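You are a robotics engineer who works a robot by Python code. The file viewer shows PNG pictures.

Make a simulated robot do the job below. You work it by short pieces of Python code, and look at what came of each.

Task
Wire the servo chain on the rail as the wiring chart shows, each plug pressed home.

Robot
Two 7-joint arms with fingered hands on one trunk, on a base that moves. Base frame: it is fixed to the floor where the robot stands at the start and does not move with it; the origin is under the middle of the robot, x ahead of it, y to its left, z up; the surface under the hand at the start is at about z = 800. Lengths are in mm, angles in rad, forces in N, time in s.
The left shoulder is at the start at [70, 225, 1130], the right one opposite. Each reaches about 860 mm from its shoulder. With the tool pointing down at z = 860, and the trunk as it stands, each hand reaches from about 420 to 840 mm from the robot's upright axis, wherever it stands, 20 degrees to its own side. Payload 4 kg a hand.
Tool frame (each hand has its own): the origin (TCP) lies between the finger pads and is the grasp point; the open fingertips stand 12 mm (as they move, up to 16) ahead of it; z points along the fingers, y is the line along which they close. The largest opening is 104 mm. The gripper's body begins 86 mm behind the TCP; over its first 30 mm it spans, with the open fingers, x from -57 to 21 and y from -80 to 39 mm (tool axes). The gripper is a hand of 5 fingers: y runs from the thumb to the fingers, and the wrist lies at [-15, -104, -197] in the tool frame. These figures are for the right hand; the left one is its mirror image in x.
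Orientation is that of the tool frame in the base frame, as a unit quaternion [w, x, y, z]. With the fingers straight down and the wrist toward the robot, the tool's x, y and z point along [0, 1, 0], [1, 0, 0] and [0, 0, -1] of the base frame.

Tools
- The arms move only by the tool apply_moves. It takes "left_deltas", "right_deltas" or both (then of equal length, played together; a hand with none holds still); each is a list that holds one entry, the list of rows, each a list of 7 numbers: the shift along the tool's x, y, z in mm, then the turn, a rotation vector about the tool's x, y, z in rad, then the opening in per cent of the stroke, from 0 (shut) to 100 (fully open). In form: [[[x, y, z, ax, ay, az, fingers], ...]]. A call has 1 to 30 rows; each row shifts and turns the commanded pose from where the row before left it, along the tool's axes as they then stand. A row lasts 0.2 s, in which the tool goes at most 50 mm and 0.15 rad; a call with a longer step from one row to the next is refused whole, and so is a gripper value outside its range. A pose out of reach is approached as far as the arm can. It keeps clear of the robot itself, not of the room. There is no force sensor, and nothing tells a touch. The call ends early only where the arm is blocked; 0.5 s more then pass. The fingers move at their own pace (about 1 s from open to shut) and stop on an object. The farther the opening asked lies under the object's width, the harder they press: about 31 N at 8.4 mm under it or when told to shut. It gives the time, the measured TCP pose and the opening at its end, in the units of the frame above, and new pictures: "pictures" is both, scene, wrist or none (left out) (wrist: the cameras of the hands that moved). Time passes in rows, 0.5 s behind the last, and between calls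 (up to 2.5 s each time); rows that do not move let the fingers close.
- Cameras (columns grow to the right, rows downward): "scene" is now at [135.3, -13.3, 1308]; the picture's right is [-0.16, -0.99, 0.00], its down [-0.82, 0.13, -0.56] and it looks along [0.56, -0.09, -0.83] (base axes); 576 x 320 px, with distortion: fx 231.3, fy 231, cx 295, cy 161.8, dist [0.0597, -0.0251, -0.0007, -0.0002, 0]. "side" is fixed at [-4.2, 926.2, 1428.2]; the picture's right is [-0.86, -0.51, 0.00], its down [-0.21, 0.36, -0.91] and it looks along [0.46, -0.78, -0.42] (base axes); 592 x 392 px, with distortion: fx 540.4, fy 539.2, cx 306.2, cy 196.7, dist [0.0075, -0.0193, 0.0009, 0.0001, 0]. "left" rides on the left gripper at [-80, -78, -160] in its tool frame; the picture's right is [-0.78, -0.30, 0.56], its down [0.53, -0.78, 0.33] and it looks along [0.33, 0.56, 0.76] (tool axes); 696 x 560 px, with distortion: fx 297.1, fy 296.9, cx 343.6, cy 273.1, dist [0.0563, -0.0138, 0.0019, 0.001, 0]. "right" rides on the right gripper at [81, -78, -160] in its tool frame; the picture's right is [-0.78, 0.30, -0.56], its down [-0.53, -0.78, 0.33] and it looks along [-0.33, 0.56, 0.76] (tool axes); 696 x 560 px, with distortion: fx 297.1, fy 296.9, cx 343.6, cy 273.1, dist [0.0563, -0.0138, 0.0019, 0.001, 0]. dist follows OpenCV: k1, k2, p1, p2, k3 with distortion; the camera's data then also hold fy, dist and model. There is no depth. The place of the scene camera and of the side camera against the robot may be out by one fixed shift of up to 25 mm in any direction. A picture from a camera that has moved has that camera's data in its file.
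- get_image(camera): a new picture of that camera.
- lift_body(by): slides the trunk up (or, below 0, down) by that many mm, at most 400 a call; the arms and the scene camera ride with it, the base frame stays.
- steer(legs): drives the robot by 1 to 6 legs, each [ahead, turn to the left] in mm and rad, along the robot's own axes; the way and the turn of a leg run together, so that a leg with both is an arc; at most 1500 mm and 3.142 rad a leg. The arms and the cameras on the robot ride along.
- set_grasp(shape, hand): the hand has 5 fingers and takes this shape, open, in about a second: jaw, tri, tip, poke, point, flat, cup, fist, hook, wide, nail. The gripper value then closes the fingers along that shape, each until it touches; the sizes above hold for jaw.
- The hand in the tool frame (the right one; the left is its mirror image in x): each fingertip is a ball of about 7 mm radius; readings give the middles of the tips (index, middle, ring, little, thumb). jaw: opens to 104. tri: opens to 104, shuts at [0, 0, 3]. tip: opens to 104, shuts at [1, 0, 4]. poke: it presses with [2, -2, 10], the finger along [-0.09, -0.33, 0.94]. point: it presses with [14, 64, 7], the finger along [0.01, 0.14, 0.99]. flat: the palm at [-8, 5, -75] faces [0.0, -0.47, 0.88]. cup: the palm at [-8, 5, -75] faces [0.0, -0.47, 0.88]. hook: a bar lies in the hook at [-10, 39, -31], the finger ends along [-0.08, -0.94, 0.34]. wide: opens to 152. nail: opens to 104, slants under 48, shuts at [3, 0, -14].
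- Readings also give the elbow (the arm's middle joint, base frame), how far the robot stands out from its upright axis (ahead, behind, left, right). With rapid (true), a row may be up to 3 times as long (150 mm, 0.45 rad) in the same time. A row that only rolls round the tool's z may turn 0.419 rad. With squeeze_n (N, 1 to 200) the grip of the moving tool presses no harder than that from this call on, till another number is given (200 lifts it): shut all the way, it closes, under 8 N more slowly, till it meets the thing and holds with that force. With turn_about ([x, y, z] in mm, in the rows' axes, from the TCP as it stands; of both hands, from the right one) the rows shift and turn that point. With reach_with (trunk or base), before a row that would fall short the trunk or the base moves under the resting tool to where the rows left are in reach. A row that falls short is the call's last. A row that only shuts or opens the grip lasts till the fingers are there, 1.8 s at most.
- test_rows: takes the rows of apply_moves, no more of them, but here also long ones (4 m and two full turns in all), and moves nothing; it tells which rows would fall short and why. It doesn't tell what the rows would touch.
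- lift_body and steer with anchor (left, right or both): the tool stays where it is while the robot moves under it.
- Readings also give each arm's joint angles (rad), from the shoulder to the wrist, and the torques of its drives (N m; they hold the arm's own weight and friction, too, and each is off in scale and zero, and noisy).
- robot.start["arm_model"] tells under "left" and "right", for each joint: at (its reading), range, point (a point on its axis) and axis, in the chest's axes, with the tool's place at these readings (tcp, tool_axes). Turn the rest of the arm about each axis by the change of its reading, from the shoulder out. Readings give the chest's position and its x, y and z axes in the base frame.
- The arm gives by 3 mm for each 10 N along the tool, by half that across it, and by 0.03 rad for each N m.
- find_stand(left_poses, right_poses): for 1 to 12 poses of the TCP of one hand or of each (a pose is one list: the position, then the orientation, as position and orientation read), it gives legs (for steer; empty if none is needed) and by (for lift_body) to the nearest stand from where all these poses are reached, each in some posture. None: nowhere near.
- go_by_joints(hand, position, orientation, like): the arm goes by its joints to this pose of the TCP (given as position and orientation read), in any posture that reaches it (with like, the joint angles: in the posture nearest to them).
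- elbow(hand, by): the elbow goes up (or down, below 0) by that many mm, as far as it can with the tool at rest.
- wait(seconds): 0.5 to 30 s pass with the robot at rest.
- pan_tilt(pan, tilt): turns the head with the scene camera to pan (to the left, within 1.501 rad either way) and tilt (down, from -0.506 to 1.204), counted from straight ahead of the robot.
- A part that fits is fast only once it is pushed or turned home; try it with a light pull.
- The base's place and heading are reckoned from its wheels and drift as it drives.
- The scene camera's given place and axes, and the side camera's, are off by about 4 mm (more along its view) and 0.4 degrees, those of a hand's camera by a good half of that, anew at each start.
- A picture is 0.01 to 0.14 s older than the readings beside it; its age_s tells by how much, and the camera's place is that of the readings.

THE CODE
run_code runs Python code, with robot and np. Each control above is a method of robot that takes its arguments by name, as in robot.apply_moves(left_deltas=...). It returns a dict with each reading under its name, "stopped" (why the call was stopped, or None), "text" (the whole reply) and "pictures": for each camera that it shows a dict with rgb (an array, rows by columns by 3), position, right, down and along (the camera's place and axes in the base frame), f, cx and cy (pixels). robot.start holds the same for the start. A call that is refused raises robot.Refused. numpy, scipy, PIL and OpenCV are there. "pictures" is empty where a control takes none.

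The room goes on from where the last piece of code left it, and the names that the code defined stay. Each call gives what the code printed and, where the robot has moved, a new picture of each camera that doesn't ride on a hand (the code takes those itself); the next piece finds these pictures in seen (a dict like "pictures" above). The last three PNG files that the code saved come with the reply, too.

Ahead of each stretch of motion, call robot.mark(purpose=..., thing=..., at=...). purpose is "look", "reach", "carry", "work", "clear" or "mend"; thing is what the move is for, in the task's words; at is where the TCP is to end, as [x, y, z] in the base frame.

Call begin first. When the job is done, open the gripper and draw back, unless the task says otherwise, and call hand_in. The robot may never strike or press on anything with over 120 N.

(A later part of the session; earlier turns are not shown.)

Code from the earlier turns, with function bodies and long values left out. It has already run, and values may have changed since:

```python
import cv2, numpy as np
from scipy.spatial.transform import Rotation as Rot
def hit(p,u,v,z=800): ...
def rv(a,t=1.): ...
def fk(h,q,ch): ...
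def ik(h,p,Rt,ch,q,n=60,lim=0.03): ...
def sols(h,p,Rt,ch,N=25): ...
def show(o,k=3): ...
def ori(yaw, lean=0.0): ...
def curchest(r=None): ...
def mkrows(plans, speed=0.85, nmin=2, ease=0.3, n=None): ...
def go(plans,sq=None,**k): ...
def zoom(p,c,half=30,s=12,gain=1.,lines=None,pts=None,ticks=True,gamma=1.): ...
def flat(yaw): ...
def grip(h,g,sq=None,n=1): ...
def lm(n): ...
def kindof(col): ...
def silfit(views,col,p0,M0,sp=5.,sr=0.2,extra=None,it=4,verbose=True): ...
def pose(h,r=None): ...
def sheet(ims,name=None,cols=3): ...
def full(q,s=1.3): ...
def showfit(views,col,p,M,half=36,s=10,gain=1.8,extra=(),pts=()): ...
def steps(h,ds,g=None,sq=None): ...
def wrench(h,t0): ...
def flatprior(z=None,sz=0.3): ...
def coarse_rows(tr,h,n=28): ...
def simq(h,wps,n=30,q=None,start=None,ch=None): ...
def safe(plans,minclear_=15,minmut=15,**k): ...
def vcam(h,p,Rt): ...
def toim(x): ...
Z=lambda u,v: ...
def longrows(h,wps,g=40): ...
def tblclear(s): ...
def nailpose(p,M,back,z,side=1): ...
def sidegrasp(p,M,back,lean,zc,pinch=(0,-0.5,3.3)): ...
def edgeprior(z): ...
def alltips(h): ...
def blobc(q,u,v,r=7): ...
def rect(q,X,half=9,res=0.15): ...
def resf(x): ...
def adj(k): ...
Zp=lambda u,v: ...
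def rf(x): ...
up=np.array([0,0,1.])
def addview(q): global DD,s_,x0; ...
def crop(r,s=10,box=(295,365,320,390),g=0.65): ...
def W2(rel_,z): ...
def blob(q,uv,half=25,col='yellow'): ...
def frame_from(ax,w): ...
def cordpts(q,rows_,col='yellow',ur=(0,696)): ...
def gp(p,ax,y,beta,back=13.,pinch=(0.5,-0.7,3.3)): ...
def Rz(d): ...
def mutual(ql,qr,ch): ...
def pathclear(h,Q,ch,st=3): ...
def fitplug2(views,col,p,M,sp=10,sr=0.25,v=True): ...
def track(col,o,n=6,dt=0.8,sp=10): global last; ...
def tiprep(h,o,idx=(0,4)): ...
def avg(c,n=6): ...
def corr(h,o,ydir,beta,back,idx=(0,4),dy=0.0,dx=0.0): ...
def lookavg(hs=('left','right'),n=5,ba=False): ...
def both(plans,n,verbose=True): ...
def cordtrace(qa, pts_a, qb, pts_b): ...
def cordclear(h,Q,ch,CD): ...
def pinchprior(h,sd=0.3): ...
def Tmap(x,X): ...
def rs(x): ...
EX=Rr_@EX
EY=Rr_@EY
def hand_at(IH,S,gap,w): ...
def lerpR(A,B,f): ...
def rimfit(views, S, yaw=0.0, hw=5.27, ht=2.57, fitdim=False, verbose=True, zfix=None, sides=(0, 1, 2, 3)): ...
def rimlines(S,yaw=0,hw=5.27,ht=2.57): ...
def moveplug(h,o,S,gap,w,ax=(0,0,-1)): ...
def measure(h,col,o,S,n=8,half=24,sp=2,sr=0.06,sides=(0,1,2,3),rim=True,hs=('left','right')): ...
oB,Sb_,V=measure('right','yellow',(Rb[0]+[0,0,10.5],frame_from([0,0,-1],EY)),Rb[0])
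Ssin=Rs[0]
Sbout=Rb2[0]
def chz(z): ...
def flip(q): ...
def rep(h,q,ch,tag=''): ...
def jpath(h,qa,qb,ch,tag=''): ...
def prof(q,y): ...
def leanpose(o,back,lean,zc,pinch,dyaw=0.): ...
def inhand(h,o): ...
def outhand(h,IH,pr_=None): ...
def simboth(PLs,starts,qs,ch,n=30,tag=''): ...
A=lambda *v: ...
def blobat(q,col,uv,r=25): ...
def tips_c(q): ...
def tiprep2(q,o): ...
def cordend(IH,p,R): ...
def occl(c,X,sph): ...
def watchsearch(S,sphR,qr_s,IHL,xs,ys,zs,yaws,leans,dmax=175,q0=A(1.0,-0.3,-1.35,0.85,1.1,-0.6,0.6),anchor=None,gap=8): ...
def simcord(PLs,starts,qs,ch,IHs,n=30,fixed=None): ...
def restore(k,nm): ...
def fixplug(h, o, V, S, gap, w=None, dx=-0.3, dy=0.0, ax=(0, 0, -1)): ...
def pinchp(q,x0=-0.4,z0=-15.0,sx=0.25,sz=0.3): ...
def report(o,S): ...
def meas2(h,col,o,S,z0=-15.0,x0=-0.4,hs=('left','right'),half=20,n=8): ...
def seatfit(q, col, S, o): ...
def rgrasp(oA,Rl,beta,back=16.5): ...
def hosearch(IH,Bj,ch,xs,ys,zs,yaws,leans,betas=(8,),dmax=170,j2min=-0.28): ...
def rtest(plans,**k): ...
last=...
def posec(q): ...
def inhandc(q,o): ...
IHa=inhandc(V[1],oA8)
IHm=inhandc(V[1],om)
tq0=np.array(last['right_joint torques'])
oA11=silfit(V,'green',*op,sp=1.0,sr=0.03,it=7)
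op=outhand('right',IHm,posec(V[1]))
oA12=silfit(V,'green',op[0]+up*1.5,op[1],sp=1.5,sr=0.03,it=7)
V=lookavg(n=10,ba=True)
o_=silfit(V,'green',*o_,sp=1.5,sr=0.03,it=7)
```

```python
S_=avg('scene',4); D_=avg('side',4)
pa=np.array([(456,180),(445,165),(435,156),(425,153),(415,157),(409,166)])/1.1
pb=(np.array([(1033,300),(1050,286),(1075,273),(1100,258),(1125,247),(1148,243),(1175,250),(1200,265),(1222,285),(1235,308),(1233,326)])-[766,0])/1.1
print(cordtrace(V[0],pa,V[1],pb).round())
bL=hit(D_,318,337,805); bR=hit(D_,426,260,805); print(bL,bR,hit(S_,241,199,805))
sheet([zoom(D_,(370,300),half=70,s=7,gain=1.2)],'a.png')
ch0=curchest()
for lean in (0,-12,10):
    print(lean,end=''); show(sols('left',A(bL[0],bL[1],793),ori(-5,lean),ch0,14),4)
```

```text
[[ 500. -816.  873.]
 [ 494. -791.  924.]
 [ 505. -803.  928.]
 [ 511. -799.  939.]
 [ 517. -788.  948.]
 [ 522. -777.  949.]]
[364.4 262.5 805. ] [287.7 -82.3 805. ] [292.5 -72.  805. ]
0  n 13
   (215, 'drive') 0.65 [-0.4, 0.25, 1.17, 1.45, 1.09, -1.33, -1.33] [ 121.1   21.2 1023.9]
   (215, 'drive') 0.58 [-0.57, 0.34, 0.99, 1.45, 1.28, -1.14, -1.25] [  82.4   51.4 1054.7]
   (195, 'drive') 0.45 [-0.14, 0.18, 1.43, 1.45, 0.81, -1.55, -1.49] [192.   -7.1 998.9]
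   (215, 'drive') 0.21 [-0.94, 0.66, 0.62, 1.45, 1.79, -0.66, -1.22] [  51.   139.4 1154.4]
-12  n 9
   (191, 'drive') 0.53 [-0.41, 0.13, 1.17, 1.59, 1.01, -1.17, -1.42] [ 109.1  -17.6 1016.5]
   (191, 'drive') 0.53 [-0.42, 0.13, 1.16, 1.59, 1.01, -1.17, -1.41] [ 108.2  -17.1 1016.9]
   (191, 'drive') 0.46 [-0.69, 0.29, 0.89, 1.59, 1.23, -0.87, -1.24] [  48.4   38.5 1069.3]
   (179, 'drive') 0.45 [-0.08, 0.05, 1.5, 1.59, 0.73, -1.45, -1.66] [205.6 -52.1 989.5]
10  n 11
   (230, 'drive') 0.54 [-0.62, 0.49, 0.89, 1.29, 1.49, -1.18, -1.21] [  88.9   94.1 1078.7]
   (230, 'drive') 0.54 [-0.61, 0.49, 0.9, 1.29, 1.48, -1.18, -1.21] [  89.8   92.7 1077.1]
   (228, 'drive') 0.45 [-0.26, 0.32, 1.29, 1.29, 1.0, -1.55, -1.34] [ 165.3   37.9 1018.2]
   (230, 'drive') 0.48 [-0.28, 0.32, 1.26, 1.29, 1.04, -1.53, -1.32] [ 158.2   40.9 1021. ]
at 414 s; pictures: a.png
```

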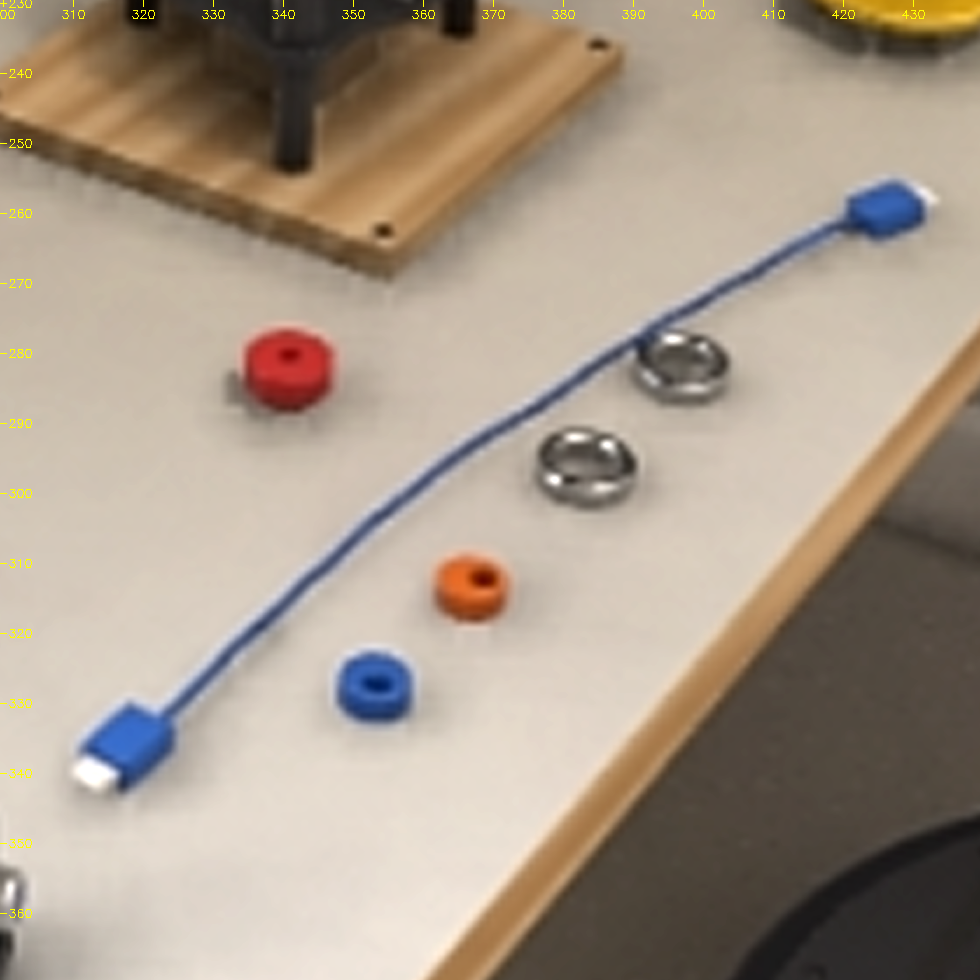

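```python
print('bracket',hit(D_,293,372,803),hit(D_,287,368,803),hit(D_,300,372,803), 'top?',[hit(D_,295,347,z).round() for z in (830,845,860)])
st={h:pose(h) for h in ('left','right')}; qs={h:np.array(last[h+'_joint angles']) for h in st}
hov=(A(364,262,870),ori(-2,-12))
for wps in ([(A(540,-400,1060),ori(-45,0)),(A(560,-100,1010),ori(-20,-6)),(A(470,170,940),ori(-5,-12)),hov],
            [(A(560,-400,1040),ori(-45,0)),(A(600,-100,980),ori(-20,-6)),(A(520,200,930),ori(-5,-12)),hov],
            [(A(530,-380,1050),ori(-45,0)),(A(500,-100,970),ori(-20,-6)),(A(430,150,900),ori(-5,-12)),hov]):
    e,mg,Q,L=simq('left',wps+[(A(364,262,793),hov[1])],n=40); print('err %.4f mg %.2f'%(e,mg),pathclear('left',Q,ch0,1)); print(np.round(Q[::6],2).tolist(),np.round(Q[-1],2).tolist(),fk('left',Q[-1],ch0)[2][3])
```

```text
bracket [357.9 356.2 803. ] [371.2 353.4 803. ] [348.2 350.4 803. ] top? [array([370., 330., 830.]), array([360., 345., 845.]), array([351., 360., 860.])]
err 0.0718 mg 0.00 (62.96137395147761, 'chart')
[[1.22, -0.05, -1.61, 1.7, 0.77, -1.1, 0.94], [1.33, 0.34, -1.54, 2.08, 0.82, -1.24, 1.0], [1.29, 0.8, -1.56, 2.35, 0.72, -1.25, 1.04], [1.19, 1.28, -1.62, 2.43, 0.58, -1.06, 1.0], [1.09, 1.7, -1.71, 2.36, 0.44, -0.73, 0.97], [1.1, 1.96, -1.97, 2.16, 0.14, -0.36, 1.1], [1.52, 2.19, -2.45, 1.83, -0.15, -0.01, 1.11]] [1.63, 2.16, -2.57, 1.75, -0.18, 0.0, 1.11] [  80.3  206.7 1291.1]
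err 0.0646 mg 0.00 (62.56600497124481, 'drive')
[[1.22, -0.05, -1.61, 1.7, 0.77, -1.1, 0.94], [1.3, 0.37, -1.57, 2.02, 0.8, -1.18, 0.95], [1.26, 0.82, -1.59, 2.24, 0.69, -1.15, 0.98], [1.16, 1.24, -1.64, 2.25, 0.56, -0.95, 0.97], [1.08, 1.63, -1.7, 2.15, 0.51, -0.61, 0.89], [1.07, 1.84, -1.88, 1.96, 0.34, -0.29, 0.97], [1.51, 2.19, -2.44, 1.84, -0.05, -0.01, 1.01]] [1.63, 2.16, -2.57, 1.76, -0.05, 0.0, 0.99] [  79.6  206.3 1290.9]
err 0.0143 mg 0.00 (32.24066944999181, 'drive')
[[1.22, -0.05, -1.61, 1.7, 0.77, -1.1, 0.94], [1.3, 0.35, -1.56, 2.09, 0.79, -1.23, 1.0], [1.25, 0.77, -1.6, 2.4, 0.65, -1.27, 1.09], [1.07, 1.24, -1.71, 2.51, 0.33, -1.1, 1.14], [0.92, 1.64, -1.82, 2.45, 0.01, -0.8, 1.29], [0.93, 1.86, -2.04, 2.2, -0.43, -0.5, 1.65], [1.51, 2.18, -2.46, 1.83, -1.06, -0.02, 2.02]] [2.14, 2.55, -2.56, 1.61, -1.7, 0.41, 2.16] [  28.6  123.6 1158.7]
at 414 s; pictures: none, as the robot has not moved
```

```python
W1=[(A(540,-400,1060),ori(-45,0),27),(A(560,-100,1010),ori(-20,-6),27),(A(470,170,940),ori(-5,-12),27),(*hov,27),(A(364,262,793),hov[1],27)]
rows,tr=mkrows({'left':W1}); print(robot.test_rows(left_deltas=[coarse_rows(tr,'left')])['text'][:700])
qa=simq('left',[(A(540,-420,1070),ori(-45,0))],n=10)[2][-1]; print(qa.round(2))
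for seed in ([-0.4,0.25,1.17,1.45,1.09,-1.33,-1.33],[-0.7,0.45,0.8,1.6,1.4,-0.9,-1.2],[-0.6,0.9,0.4,1.7,1.7,-0.8,-1.0],[0.0,1.2,-0.3,1.8,1.5,-0.8,-0.5]):
    hv=(A(375,255,900),ori(-2,-12))
    qe,e=ik('left',*hv,ch0,np.array(seed)); print('e %.4f'%e,qe.round(2),fk('left',qe,ch0)[2][3].round())
    jpath('left',qs['left'],qe,ch0,'  from here'); jpath('left',qa,qe,ch0,'  from qa')
    s1=simq('left',[(A(364,262,793),hv[1])],n=10,q=qe,start=hv); q2=s1[2][-1]
    back=[(A(355,235,900),hv[1]),(A(335,150,1020),ori(-2,-10)),(A(330,60,1110),ori(-5,-8)),(A(450,0,1230),ori(-15,-8)),(A(610,-200,1300),ori(-55,-8)),(A(610,-450,1300),ori(-90,-8))]
    e,mg,Q,L=simq('left',back,n=40,q=q2,start=fk('left',q2,ch0)[:2]); print('  pick',q2.round(2).tolist(),'back err %.4f mg %.2f'%(e,mg),pathclear('left',Q,ch0,1),np.round(Q[::8],2).tolist(),np.round(Q[-1],2).tolist())
```

```text
every row is in reach
left fingertips at the last pose, as now bent (base frame): [[383.0, 255.0, 808.0], [359.0, 261.0, 843.0], [357.0, 276.0, 855.0], [358.0, 286.0, 863.0], [339.0, 260.0, 809.0]]
[ 1.4  0.3 -1.5  2.1  0.8 -1.3  1. ]
e 0.0000 [-0.5  0.2  1.2  1.9  1.  -1.4 -1.1] [  92.   -5. 1027.]
  from here clear 3.0 cyc dev 247 minz 879 [[486.0, -564.0, 1009.0], [552.0, -555.0, 1119.0], [678.0, -363.0, 1067.0], [634.0, -51.0, 918.0], [375.0, 255.0, 900.0]]
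  from qa clear 41.0 cyc dev 213 minz 897 [[540.0, -420.0, 1070.0], [585.0, -435.0, 1158.0], [683.0, -285.0, 1126.0], [645.0, -19.0, 974.0], [375.0, 255.0, 900.0]]
  pick [-0.42, 0.11, 1.16, 1.61, 0.99, -1.14, -1.36] back err 0.0630 mg 0.00 (183.60974574444992, 'drive') [[-0.42, 0.11, 1.16, 1.61, 0.99, -1.14, -1.36], [-0.6, 0.04, 1.34, 2.35, 1.09, -1.55, -0.86]] [-0.65, 0.09, 1.45, 2.51, 1.28, -1.69, -0.67]
e 0.0000 [-0.9  0.4  0.9  1.9  1.2 -0.9 -0.8] [   7.   77. 1133.]
  from here clear -11.0 drive dev 176 minz 834 [[486.0, -564.0, 1009.0], [517.0, -553.0, 1064.0], [609.0, -374.0, 974.0], [549.0, -63.0, 844.0], [375.0, 255.0, 900.0]]
  from qa clear -5.0 drive dev 149 minz 869 [[540.0, -420.0, 1070.0], [551.0, -437.0, 1100.0], [619.0, -307.0, 1032.0], [572.0, -48.0, 898.0], [375.0, 255.0, 900.0]]
  pick [-0.8, 0.37, 0.78, 1.61, 1.27, -0.71, -1.1] back err 0.0630 mg 0.00 (183.60538814255094, 'drive') [[-0.8, 0.37, 0.78, 1.61, 1.27, -0.71, -1.1], [-1.15, 0.24, 1.12, 2.35, 1.23, -0.98, -0.61]] [-1.15, 0.19, 1.31, 2.51, 1.39, -1.17, -0.54]
e 0.0000 [-1.1  0.5  0.9  1.9  1.3 -0.7 -0.7] [  -0.  111. 1182.]
  from here clear -16.0 drive dev 164 minz 818 [[486.0, -564.0, 1009.0], [508.0, -549.0, 1044.0], [584.0, -365.0, 941.0], [514.0, -51.0, 822.0], [375.0, 255.0, 900.0]]
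  from qa clear -7.0 drive dev 141 minz 858 [[540.0, -420.0, 1070.0], [541.0, -434.0, 1082.0], [597.0, -303.0, 1001.0], [542.0, -44.0, 875.0], [375.0, 255.0, 900.0]]
  pick [-0.93, 0.5, 0.65, 1.61, 1.37, -0.52, -1.02] back err 0.0630 mg 0.00 (183.59731238326927, 'drive') [[-0.93, 0.5, 0.65, 1.61, 1.37, -0.52, -1.02], [-1.15, 0.24, 1.12, 2.35, 1.23, -0.98, -0.61]] [-1.15, 0.19, 1.31, 2.51, 1.39, -1.17, -0.54]
e 0.0000 [ 0.1  1.9 -1.6  1.9  1.9  0.6 -0.4] [ 249.  229. 1406.]
  from here clear -34.0 drive dev 157 minz 794 [[486.0, -564.0, 1009.0], [488.0, -426.0, 892.0], [464.0, -248.0, 816.0], [424.0, -11.0, 797.0], [375.0, 255.0, 900.0]]
  from qa clear -13.0 drive dev 142 minz 834 [[540.0, -420.0, 1070.0], [505.0, -330.0, 956.0], [470.0, -206.0, 876.0], [431.0, -6.0, 834.0], [375.0, 255.0, 900.0]]
  pick [0.06, 1.58, -1.63, 1.61, 1.86, 0.69, -0.39] back err 0.0632 mg 0.00 (183.60777279832465, 'drive') [[0.06, 1.58, -1.63, 1.61, 1.86, 0.69, -0.39], [0.04, 2.21, -1.66, 2.35, 1.89, 0.74, -0.5]] [0.04, 2.44, -1.68, 2.51, 1.69, 0.7, -0.32]
at 414 s; pictures: scene, side
```

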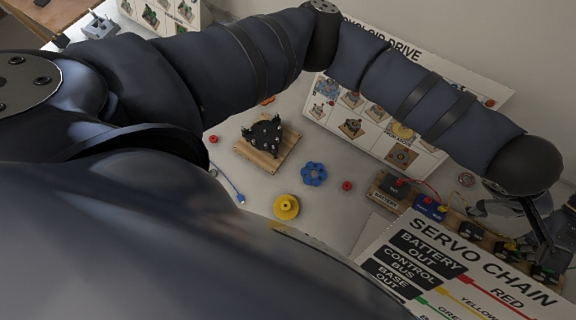

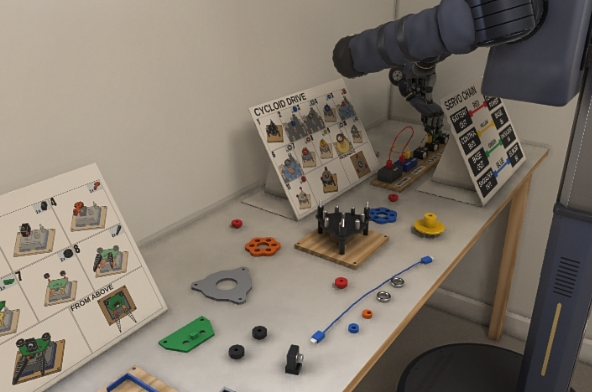

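```python
hvR=(A(290,-76,850),ori(-188,-12))
W1=[(A(520,-440,1060),ori(-75,0),27),(A(470,-250,1020),ori(-120,-6),27),(A(340,-100,930),ori(-175,-12),27),(*hvR,27),(A(290,-76,793),hvR[1],27)]
e,mg,Q,L=simq('left',W1,n=40); print('err %.4f mg %.2f'%(e,mg),pathclear('left',Q,ch0,1),np.round(Q[::6],2).tolist(),np.round(Q[-1],2).tolist(),fk('left',Q[-1],ch0)[2][3])
print(rtest({'left':W1}))
back=[(A(296,-50,900),hvR[1]),(A(315,30,1020),ori(-186,-10)),(A(345,130,1110),ori(-183,-8)),(A(400,120,1190),ori(-175,-8)),(A(560,-130,1280),ori(-130,-8)),(A(610,-450,1300),ori(-90,-8))]
e,mg,Q2,L=simq('left',back,n=50,q=Q[-1],start=fk('left',Q[-1],ch0)[:2]); print('back err %.4f mg %.2f'%(e,mg),pathclear('left',Q2,ch0,1),np.round(Q2[::6],2).tolist(),np.round(Q2[-1],2).tolist())
rows,tr=mkrows({'left':W1+[(*b,27) for b in back[:4]]}); print(robot.test_rows(left_deltas=[coarse_rows(tr,'left')])['text'][:400])
```

```text
err 0.0000 mg 0.19 (32.93863600923414, 'drive') [[1.22, -0.05, -1.61, 1.7, 0.77, -1.1, 0.94], [1.38, 0.34, -1.57, 1.97, 1.13, -0.98, 0.43], [1.39, 0.66, -1.62, 2.14, 1.45, -0.88, -0.24], [1.32, 0.92, -1.64, 2.21, 1.74, -0.95, -0.98], [1.24, 1.1, -1.69, 2.27, 1.84, -1.1, -1.56], [1.14, 1.21, -1.8, 2.32, 1.73, -1.21, -1.99], [0.94, 1.14, -1.99, 2.24, 1.38, -1.18, -2.24]] [0.84, 1.02, -2.02, 2.03, 1.35, -1.07, -2.31] [ 386.7  167.6 1184.9]
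every row is in reach
back err 0.0402 mg 0.00 (32.93863600923414, 'drive') [[0.84, 1.02, -2.02, 2.03, 1.35, -1.07, -2.31], [1.08, 1.37, -1.95, 2.39, 1.49, -1.33, -2.35], [1.31, 1.79, -1.73, 2.45, 1.76, -1.73, -2.62], [1.12, 1.94, -1.21, 2.23, 1.97, -2.01, -2.85], [0.31, 1.91, -0.25, 1.96, 2.35, -2.01, -2.58], [-0.27, 2.18, 0.3, 1.83, 2.73, -1.68, -2.23], [-0.54, 2.34, 0.67, 1.79, 2.86, -1.34, -1.74], [-0.7, 2.57, 0.92, 1.73, 2.83, -1.02, -1.29]] [-1.15, 2.57, 1.56, 1.71, 2.22, -1.11, -0.68]
every row is in reach
left fingertips at the last pose, as now bent (base frame): [[379.0, 124.0, 1205.0], [404.0, 118.0, 1239.0], [408.0, 103.0, 1250.0], [409.0, 92.0, 1258.0], [423.0, 124.0, 1206.0]]
at 414 s; pictures: scene, side
```

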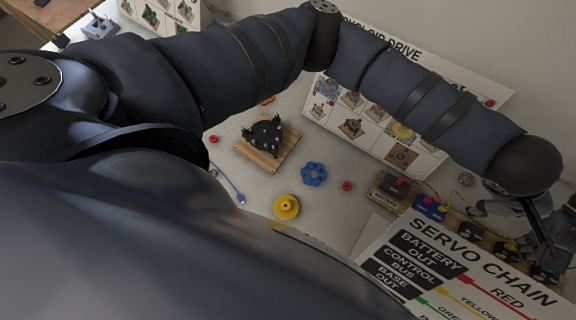

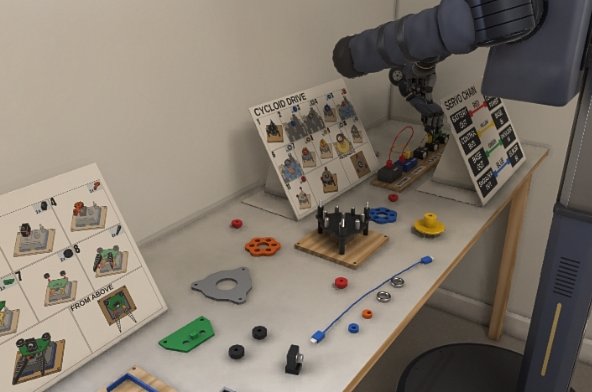

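```python
qp=Q[-1]; sp=fk('left',qp,ch0)[:2]
for back in ([(A(305,-55,890),ori(-188,-8)),(A(340,-5,1010),ori(-183,8)),(A(375,25,1130),ori(-175,22)),(A(430,-10,1230),ori(-160,22)),(A(560,-220,1290),ori(-120,8)),(A(610,-450,1300),ori(-90,-5))],
             [(A(305,-55,890),ori(-188,-8)),(A(340,0,1010),ori(-186,15)),(A(372,50,1130),ori(-182,35)),(A(430,10,1230),ori(-165,35)),(A(560,-220,1290),ori(-120,12)),(A(610,-450,1300),ori(-90,-5))],
             [(A(305,-55,890),ori(-188,-8)),(A(345,-20,1010),ori(-183,5)),(A(385,0,1130),ori(-175,15)),(A(450,-40,1235),ori(-160,20)),(A(560,-220,1290),ori(-120,8)),(A(610,-450,1300),ori(-90,-5))]):
    e,mg,Q2,L=simq('left',back,n=50,q=qp,start=sp); print('err %.4f mg %.2f j2max %.2f'%(e,mg,Q2[:,1].max()),np.round(Q2[::6],2).tolist(),np.round(Q2[-1],2).tolist())
for nm,uv in (('bear1',(397,282)),('bear2',(383,296)),('orange',(367,314)),('bluesp',(353,328)),('redsp',(341,283)),('platecorner',(355,268)),('pulley',(430,230))): print(nm,hit(D_,*uv,806).round())
```

```text
err 0.0001 mg 0.00 j2max 1.37 [[0.84, 1.02, -2.02, 2.03, 1.35, -1.07, -2.31], [1.06, 1.24, -1.96, 2.35, 1.43, -1.34, -2.19], [1.31, 1.36, -1.82, 2.5, 1.66, -1.71, -1.96], [1.79, 1.35, -1.88, 2.46, 2.06, -2.01, -1.72], [2.32, 1.13, -2.14, 2.16, 2.46, -2.0, -1.62], [2.3, 0.92, -2.09, 1.86, 2.64, -1.82, -1.48], [2.27, 0.7, -2.05, 1.66, 2.75, -1.52, -1.29], [2.28, 0.5, -2.04, 1.59, 2.75, -1.18, -1.06], [2.33, 0.22, -2.07, 1.49, 2.73, -0.86, -0.78]] [2.34, 0.17, -2.08, 1.47, 2.72, -0.81, -0.73]
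err 0.0222 mg 0.00 j2max 1.28 [[0.84, 1.02, -2.02, 2.03, 1.35, -1.07, -2.31], [1.07, 1.24, -1.96, 2.36, 1.44, -1.37, -2.16], [1.33, 1.26, -1.85, 2.51, 1.63, -1.82, -1.8]] [1.41, 1.26, -1.81, 2.51, 1.73, -1.97, -1.72]
err 0.0001 mg 0.00 j2max 1.35 [[0.84, 1.02, -2.02, 2.03, 1.35, -1.07, -2.31], [1.06, 1.23, -1.96, 2.35, 1.44, -1.34, -2.19], [1.33, 1.34, -1.8, 2.48, 1.71, -1.69, -1.98], [1.59, 1.33, -1.61, 2.42, 2.11, -1.98, -1.75], [2.09, 1.08, -1.88, 2.12, 2.47, -2.01, -1.56], [2.12, 0.9, -1.86, 1.82, 2.59, -1.87, -1.38], [2.12, 0.74, -1.84, 1.66, 2.64, -1.57, -1.17], [2.15, 0.56, -1.84, 1.61, 2.59, -1.23, -0.93], [2.22, 0.27, -1.9, 1.5, 2.5, -0.93, -0.64]] [2.23, 0.22, -1.92, 1.47, 2.49, -0.88, -0.58]
bear1 [309.  32. 806.]
bear2 [315.  92. 806.]
orange [317. 160. 806.]
bluesp [322. 210. 806.]
redsp [406.  94. 806.]
platecorner [406.  28. 806.]
pulley [ 325. -219.  806.]
at 414 s; pictures: none, as the robot has not moved
```

```python
chH=chz(1437); dz=A(0,0,1437-ch0[0][2])
for end,yw,ln in ((A(352,50,1030),-183,-5),(A(355,20,1030),-180,-8),(A(355,30,1025),-183,0)):
    e,mg,Q2,L=simq('left',[(A(305,-55,890),ori(-188,-10)),(end,ori(yw,ln))],n=20,q=qp,start=sp); print('err %.4f mg %.2f j2max %.2f'%(e,mg,Q2[:,1].max()),np.round(Q2[-1],2).tolist())
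    W=[(A(420,0,1235),ori(-165,-8)),(A(560,-200,1290),ori(-125,-8)),(A(610,-450,1305),ori(-90,-8))]
    e,mg,Q3,L=simq('left',W,n=40,q=Q2[-1],start=(end+dz,ori(yw,ln)),ch=chH); print('   err %.4f mg %.2f j2max %.2f'%(e,mg,Q3[:,1].max()),np.round(Q3[::8],2).tolist(),np.round(Q3[-1],2).tolist())
```

```text
err 0.0000 mg 0.09 j2max 1.69 [1.35, 1.69, -1.73, 2.37, 1.77, -1.76, -2.51]
   err 0.0000 mg 0.14 j2max 1.69 [[1.35, 1.69, -1.73, 2.37, 1.77, -1.76, -2.51], [1.53, 1.53, -1.53, 2.22, 2.19, -1.81, -2.13], [1.59, 1.23, -1.49, 2.05, 2.29, -1.58, -1.68], [1.65, 0.93, -1.5, 1.93, 2.2, -1.29, -1.22], [1.73, 0.62, -1.58, 1.82, 2.02, -1.03, -0.75]] [1.81, 0.3, -1.67, 1.65, 1.83, -0.87, -0.28]
err 0.0000 mg 0.10 j2max 1.64 [1.35, 1.64, -1.73, 2.38, 1.84, -1.69, -2.44]
   err 0.0000 mg 0.13 j2max 1.64 [[1.35, 1.64, -1.73, 2.38, 1.84, -1.69, -2.44], [1.53, 1.52, -1.53, 2.2, 2.2, -1.81, -2.1], [1.6, 1.22, -1.49, 2.03, 2.28, -1.59, -1.67], [1.65, 0.93, -1.5, 1.93, 2.2, -1.28, -1.21], [1.73, 0.62, -1.57, 1.82, 2.02, -1.03, -0.74]] [1.81, 0.3, -1.67, 1.65, 1.83, -0.87, -0.28]
err 0.0000 mg 0.08 j2max 1.57 [1.35, 1.57, -1.75, 2.42, 1.73, -1.75, -2.32]
   err 0.0000 mg 0.10 j2max 1.59 [[1.35, 1.57, -1.75, 2.42, 1.73, -1.75, -2.32], [1.55, 1.53, -1.55, 2.21, 2.19, -1.8, -2.13], [1.61, 1.25, -1.51, 2.04, 2.3, -1.57, -1.7], [1.67, 0.93, -1.53, 1.93, 2.21, -1.28, -1.22], [1.74, 0.62, -1.6, 1.82, 2.04, -1.02, -0.75]] [1.83, 0.3, -1.69, 1.65, 1.85, -0.85, -0.29]
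at 414 s; pictures: none, as the robot has not moved
```

```python
robot.mark(purpose='clear',thing='green plug in BASE OUT',at=[520,-715,960])
steps('right',[-up*1.5]); grip('right',22)
pr,Rr=pose('right')
P6={'left':[(A(500,-520,1030),ori(-60,3),27),(A(520,-420,1050),ori(-80,0),27),(A(460,-240,1010),ori(-125,-6),27),(A(345,-105,925),ori(-176,-12),27),(A(300,-80,880),ori(-188,-12),27)],
    'right':[(pr+A(0,2,36),Rr,22),(A(522,-722,945),ori(172,0),24),(A(565,-665,985),ori(135,-6),30),(A(603,-615,985),ori(100,-13),34),(A(610,-600,975),ori(90,-15),34)]}
robot.mark(purpose='reach',thing='blue cable, right plug',at=[290,-76,793])
ok=safe(P6,speed=0.85)
if ok:
    VB0=lookavg(('left',),n=6)[0]; Vr=lookavg(('right',),n=6,ba=True)[0]
    sheet([full(VB0,1.1),full(Vr,1.1)],'b.png',cols=2)
```

```text
right moved [ 0.1 -0.1 -0.3] asked [ 0.   0.  -1.5] rot [-0.  0. -0.] tq [13.69, 2.31, 3.99, 0.28, 0.5, 0.56, -0.01] tips [1.4, 8.4, 4.3] [0.4, -10.5, 3.0]
right opening 25.3 [-0.7, 18.7, 4.1] [-0.1, -20.2, 3.0] [512.3, -751.6, 856.6]
rows 27 ikerr 0.0002 mutual 101
  left clear (52, 'drive', 21) low 869 q [1.01, 1.15, -1.98, 2.29, 1.43, -1.22, -2.23] elbow [ 377.6  191.2 1229.3]
  right clear (63, 'cyc', 27) low 843 q [1.41, 0.84, -1.81, 1.28, -0.83, 1.22, 1.82] elbow [ 389.4 -791.3 1275.4]
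left err [-0.1 -0.9  2. ] [0.0, -0.05, 0.2]
right err [1.5 0.1 0.7] [0.15, -0.12, 0.01]
left [298.9, -81.5, 881.2] open 29.2 q [0.97, 1.157, -1.943, 2.292, 1.422, -1.239, -2.225] elb [373.4, 191.7, 1226.0]
right [610.1, -599.2, 976.4] open 36.1 q [1.408, 0.846, -1.805, 1.288, -0.836, 1.216, 1.826] elb [391.0, -791.1, 1272.5]
at 421 s; pictures: scene, side, b.png
```

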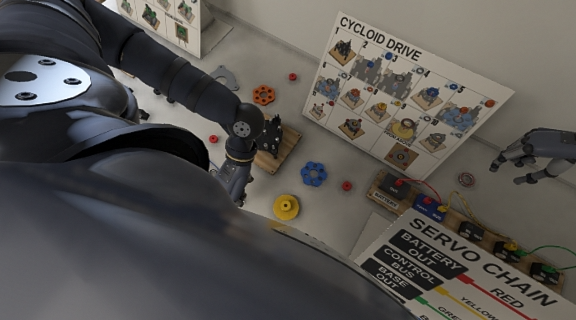

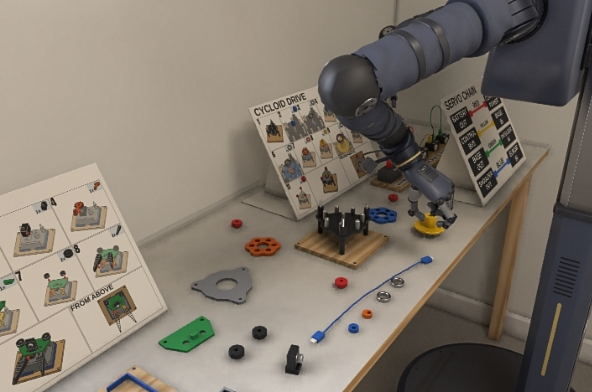

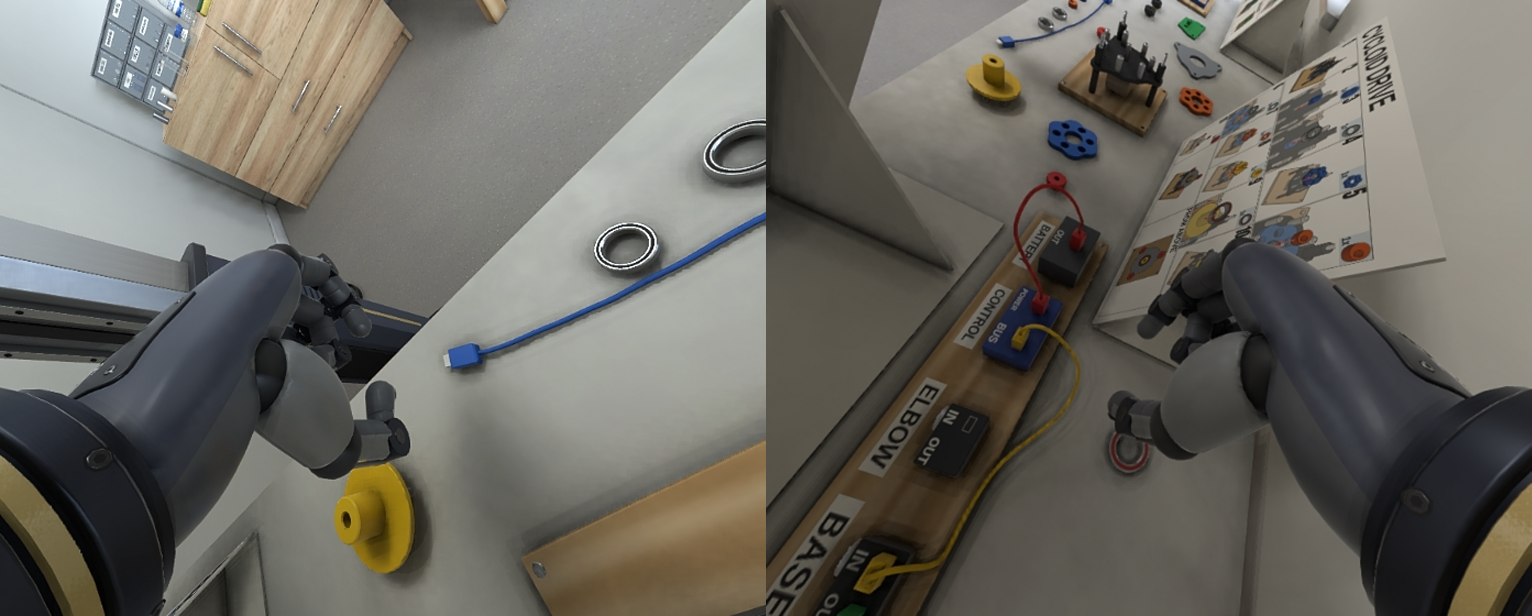

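```python
print(kindof('blue'))
c=hit(VB0,464/1.1,356/1.1,806); c2=hit(VB0,520/1.1,341/1.1,805); yw=np.arctan2(*(c-c2)[[1,0]]); print(c,np.degrees(yw))
M0=flat(yw); oU=silfit([VB0],'blue',c+M0[:,2]*11,M0,sp=5,sr=0.2,extra=flatprior(806,2.0),it=7)
print('yaw',np.degrees(np.arctan2(oU[1][1,2],oU[1][0,2])))
Sein=rimfit([Vr],lm('ein')['X'],hw=5.42,ht=2.65,zfix=837.1)[0]; print(Sein, Sb_+(Sb_-Ssin))
sheet(showfit([VB0],'blue',*oU,half=26,s=14,gain=1.2)+[zoom(Vr,Sein,half=26,s=14,gain=2.2,lines=rimlines(Sein))],'a.png',cols=2)
```

```text
jst
[297.6 -65.7 806. ] -118.84100953512912
n [60] rms 0.29 front [289.3 -76.6 800.5] axis [-0.495, -0.869, 0.0] w [0.869, -0.495, -0.002] sd [0.47, 0.37, 0.94] [0.2 0.2 0.5]
yaw -119.64318706866054
rim [ 521.6 -639.1  837.1] yaw -0.0  score 0.59
[ 521.6 -639.1  837.1] [ 521.5 -639.5  837.2]
at 421 s; pictures: a.png
```

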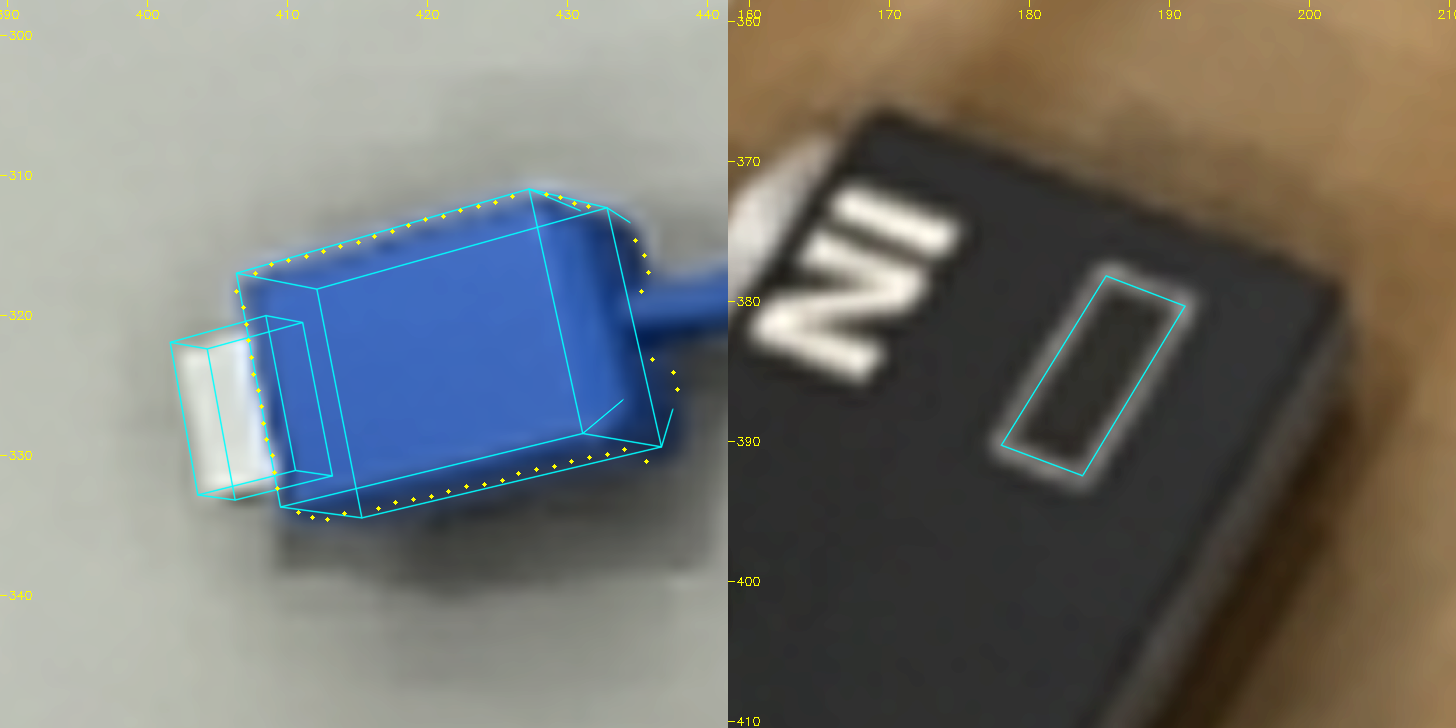

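```python
oU=silfit([VB0],'blue',c+M0[:,2]*11,M0,sp=5,sr=0.2,extra=flatprior(805.5,0.3),it=7)
ph,Rh=leanpose(oU,7.5,-12,838,(-2,0,-14.7)); Rh=Rh@rv([-np.radians(0),0,0])
PL={'left':[(ph,Rh,26)]}
ok=safe(PL,speed=0.45)
VB1=lookavg(('left',),n=6)[0]
oU1=silfit([VB0,VB1],'blue',*oU,sp=5,sr=0.2,extra=flatprior(805,2.0),it=7); tiprep('left',oU1); print('yaw',np.degrees(np.arctan2(oU1[1][1,2],oU1[1][0,2])))
oU2=silfit([VB1],'blue',*oU,sp=5,sr=0.2,extra=flatprior(805,2.0),it=7); tiprep('left',oU2)
sheet(showfit([VB0,VB1],'blue',*oU1,half=30,s=12,gain=1.2),'a.png',cols=2)
```

```text
n [61] rms 0.25 front [291.7 -74.7 805.2] axis [-0.504, -0.864, 0.0] w [0.864, -0.504, -0.002] sd [0.16, 0.13, 0.29] [0.2 0.2 0.5]
rows 6 ikerr 0.0001 mutual 314
  left clear (53, 'drive', 6) low 813 q [0.91, 0.98, -2.03, 2.14, 1.28, -1.29, -2.39] elbow [ 402.   159.  1187.8]
left err [-0.5  2.2  1. ] [0.02, 0.43, -0.04]
left [292.2, -72.4, 823.7] open 26.3 q [0.899, 0.981, -2.018, 2.136, 1.281, -1.293, -2.396] elb [402.2, 162.3, 1187.6]
n [61, 94] rms 0.37 front [292.1 -73.5 806.1] axis [-0.491, -0.871, -0.001] w [0.871, -0.491, 0.002] sd [0.17, 0.1, 0.24] [0.2 0.2 0.3]
  tip in plug [-22.2  31.4  -8.6]
  tip in plug [20.  32.6 -7.5]
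yaw -119.42895486910058
n [92] rms 0.2 front [291.5 -73.6 805.2] axis [-0.49, -0.872, -0.0] w [0.872, -0.49, 0.003] sd [0.35, 0.17, 0.46] [0.2 0.2 0.4]
  tip in plug [-21.6  32.3  -9. ]
  tip in plug [20.6 33.4 -7.9]
at 423 s; pictures: scene, side, a.png
```

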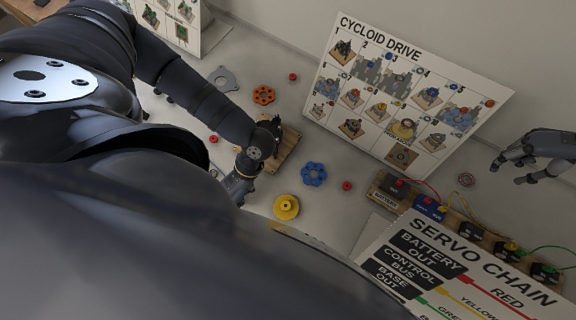

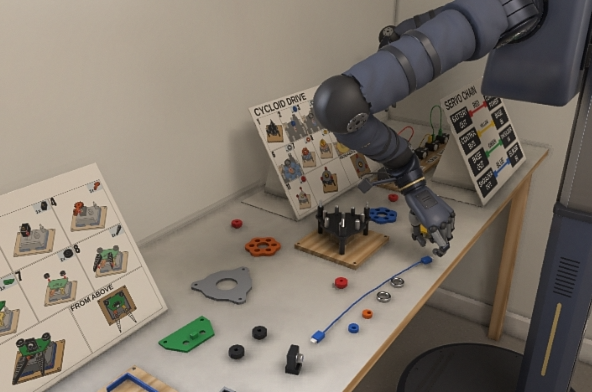

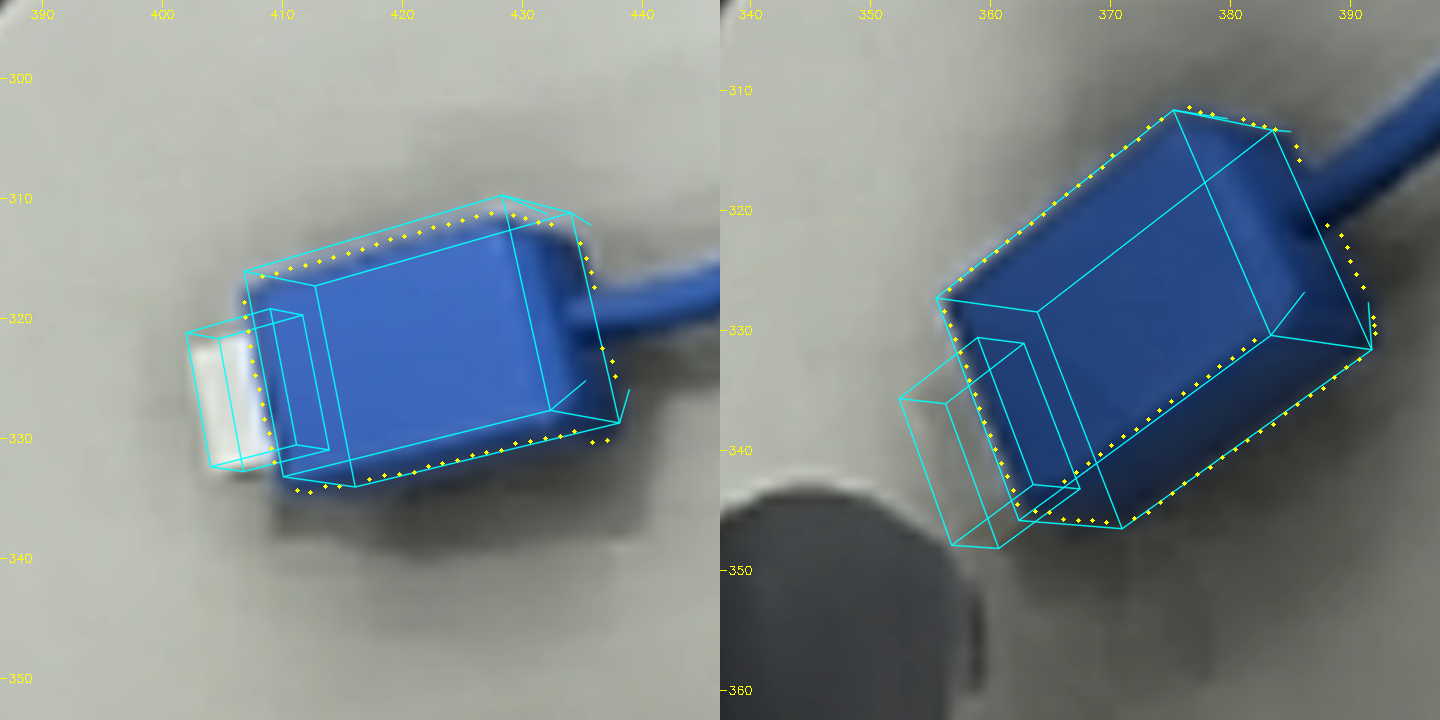

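```python
p,R=pose('left'); tp=[alltips('left')[i] for i in (0,4)]; mid=(tp[0]+tp[1])/2
o=oU2; ax=o[1][:,2]; d=(tp[0]-tp[1]); d/=np.linalg.norm(d); wt=o[1][:,0]*np.sign(o[1][:,0]@d)
D=rv(np.cross(d,wt)*0.85); pg=o[0]-ax*7.0+up*6.5+D@(p-mid); print(pg-p,np.degrees(np.cross(d,wt)))
go({'left':[(pg+up*12,D@R,25),(pg,D@R,25)]},speed=0.25)
tq0=np.array(last['left_joint torques'])
VB2=lookavg(('left',),n=6)[0]
oU3=silfit([VB2],'blue',o[0],o[1],sp=2,sr=0.1,extra=flatprior(805,1.0),it=6); tiprep('left',oU3)
sheet(showfit([VB2],'blue',*oU3,half=40,s=9,gain=1.4),'a.png',cols=2)
```

```text
[ -0.3  -1.5 -26.4] [0.7 1.3 1.5]
left err [ 1.2 -1.  -1. ] [0.09, -0.3, 0.01]
left [292.7, -73.7, 798.0] open 25.6 q [0.855, 0.93, -2.014, 2.033, 1.299, -1.255, -2.417] elb [406.0, 150.0, 1171.7]
n [94] rms 0.22 front [292.2 -74.2 804.7] axis [-0.487, -0.873, -0.0] w [0.873, -0.487, 0.003] sd [0.31, 0.15, 0.33] [0.2 0.2 0.4]
  tip in plug [-19.5   5.8  -6.1]
  tip in plug [21.8  6.3 -6.6]
at 424 s; pictures: scene, side, a.png
```

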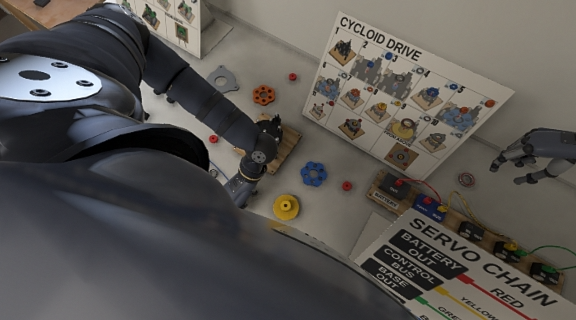

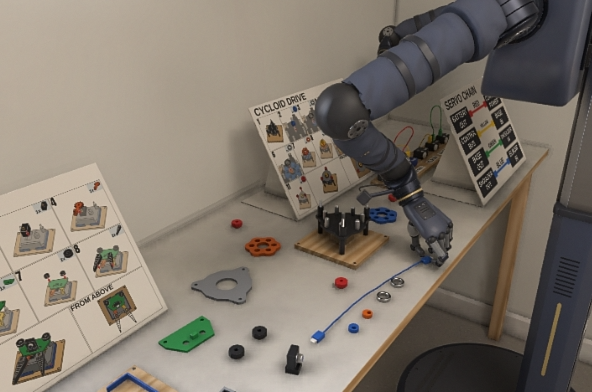

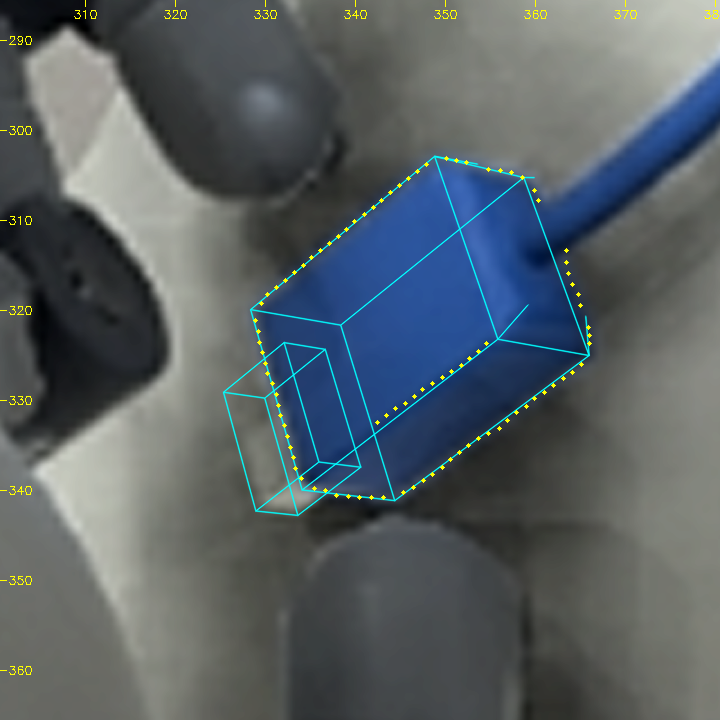

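```python
steps('left',[-oU3[1][:,0]*0.7-oU3[1][:,2]*0.7-up*1.2,-up*2.2,-up*2.0]); print(wrench('left',tq0))
VB3=lookavg(('left',),n=6)[0]
oU4=silfit([VB3],'blue',*oU3,sp=2,sr=0.1,extra=flatprior(805,1.0),it=6); tiprep('left',oU4)
sheet(showfit([VB3],'blue',*oU4,half=40,s=9,gain=1.4),'a.png',cols=2)
```

```text
left moved [-1.5  1.2 -4. ] asked [-0.3  1.  -5.4] rot [ 0.  -0.   0.1] tq [5.48, 5.04, 2.51, 2.0, 0.17, -0.08, 0.21] tips [-1.7, 19.9, -14.2] [-1.9, -21.0, -14.6]
[ 0.5 -1.2  5. ]
n [89] rms 0.2 front [291.9 -74.1 804.1] axis [-0.481, -0.877, -0.001] w [0.877, -0.481, 0.002] sd [0.3, 0.14, 0.31] [0.2 0.2 0.4]
  tip in plug [-20.7   3.6  -6.8]
  tip in plug [20.2  2.9 -6.9]
at 425 s; pictures: scene, side, a.png
```

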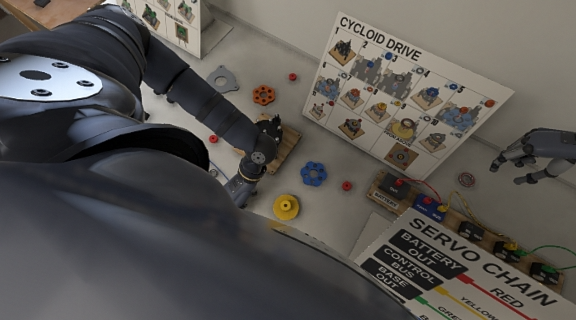

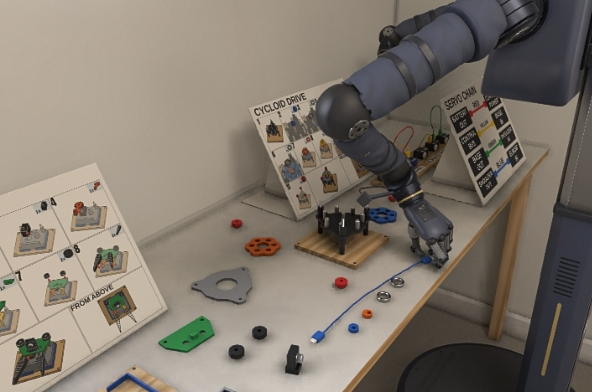

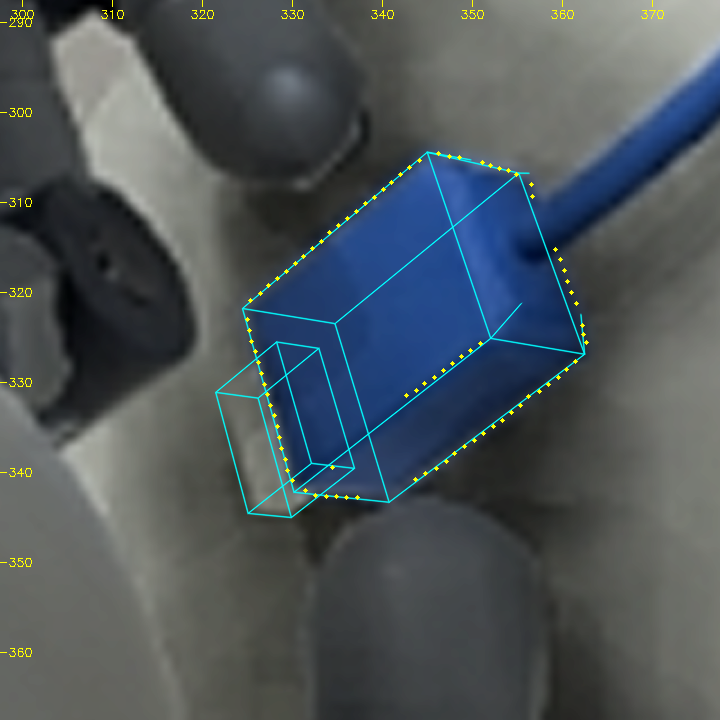

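```python
grip('left',0,sq=5,n=5)
VB4=lookavg(('left',),n=6)[0]
oU5=silfit([VB4],'blue',*oU4,sp=2,sr=0.15,it=6); tiprep('left',oU5); IHu=inhand('left',oU5)
if 9<last['left_opening']<13.5:
    robot.mark(purpose='carry',thing='blue cable',at=[295,-68,825])
    steps('left',[up*8,up*8+[0.5,1,0],up*8+[1,2,0],up*8+[1,2,0]])
    VB5=lookavg(('left',),n=6)[0]
    oU6=silfit([VB5],'blue',*outhand('left',IHu),sp=2,sr=0.25,it=6); tiprep('left',oU6); IHu1=inhand('left',oU6); print(IHu1[0],np.degrees(Rot.from_matrix(IHu1[1]@IHu[1].T).as_rotvec()),last['left_opening'])
    sheet(showfit([VB4],'blue',*oU5,half=40,s=9,gain=1.4)+showfit([VB5],'blue',*oU6,half=40,s=9,gain=1.4),'a.png',cols=2)
```

```text
left opening 11.6 [-2.7, 10.8, -13.9] [-1.6, -14.6, -15.7] [291.6, -72.6, 794.0]
n [59] rms 0.16 front [291.7 -73.5 804.3] axis [-0.469, -0.883, -0.011] w [0.883, -0.469, 0.023] sd [0.54, 0.24, 0.55] [0.8 0.6 0.7]
  tip in plug [-11.5   2.6  -7.3]
  tip in plug [13.9  3.4 -6.1]
left moved [ 1.7  4.4 30.3] asked [ 2.5  5.  32. ] rot [-0.2 -0.1 -0.1] tq [6.54, 4.16, 3.13, 3.01, 0.69, -0.57, 0.23] tips [-3.7, 10.5, -14.0] [-2.4, -13.7, -14.9]
n [55] rms 0.16 front [293.4 -69.3 834.1] axis [-0.471, -0.882, 0.007] w [0.879, -0.469, 0.08] sd [0.59, 0.26, 0.61] [0.8 0.6 0.7]
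  tip in plug [-11.1   3.8  -8.4]
  tip in plug [13.1  2.4 -6.9]
[ 3.8 -1.1 -9.8] [3.1 0.9 0.8] 9.8
at 428 s; pictures: scene, side, a.png
```

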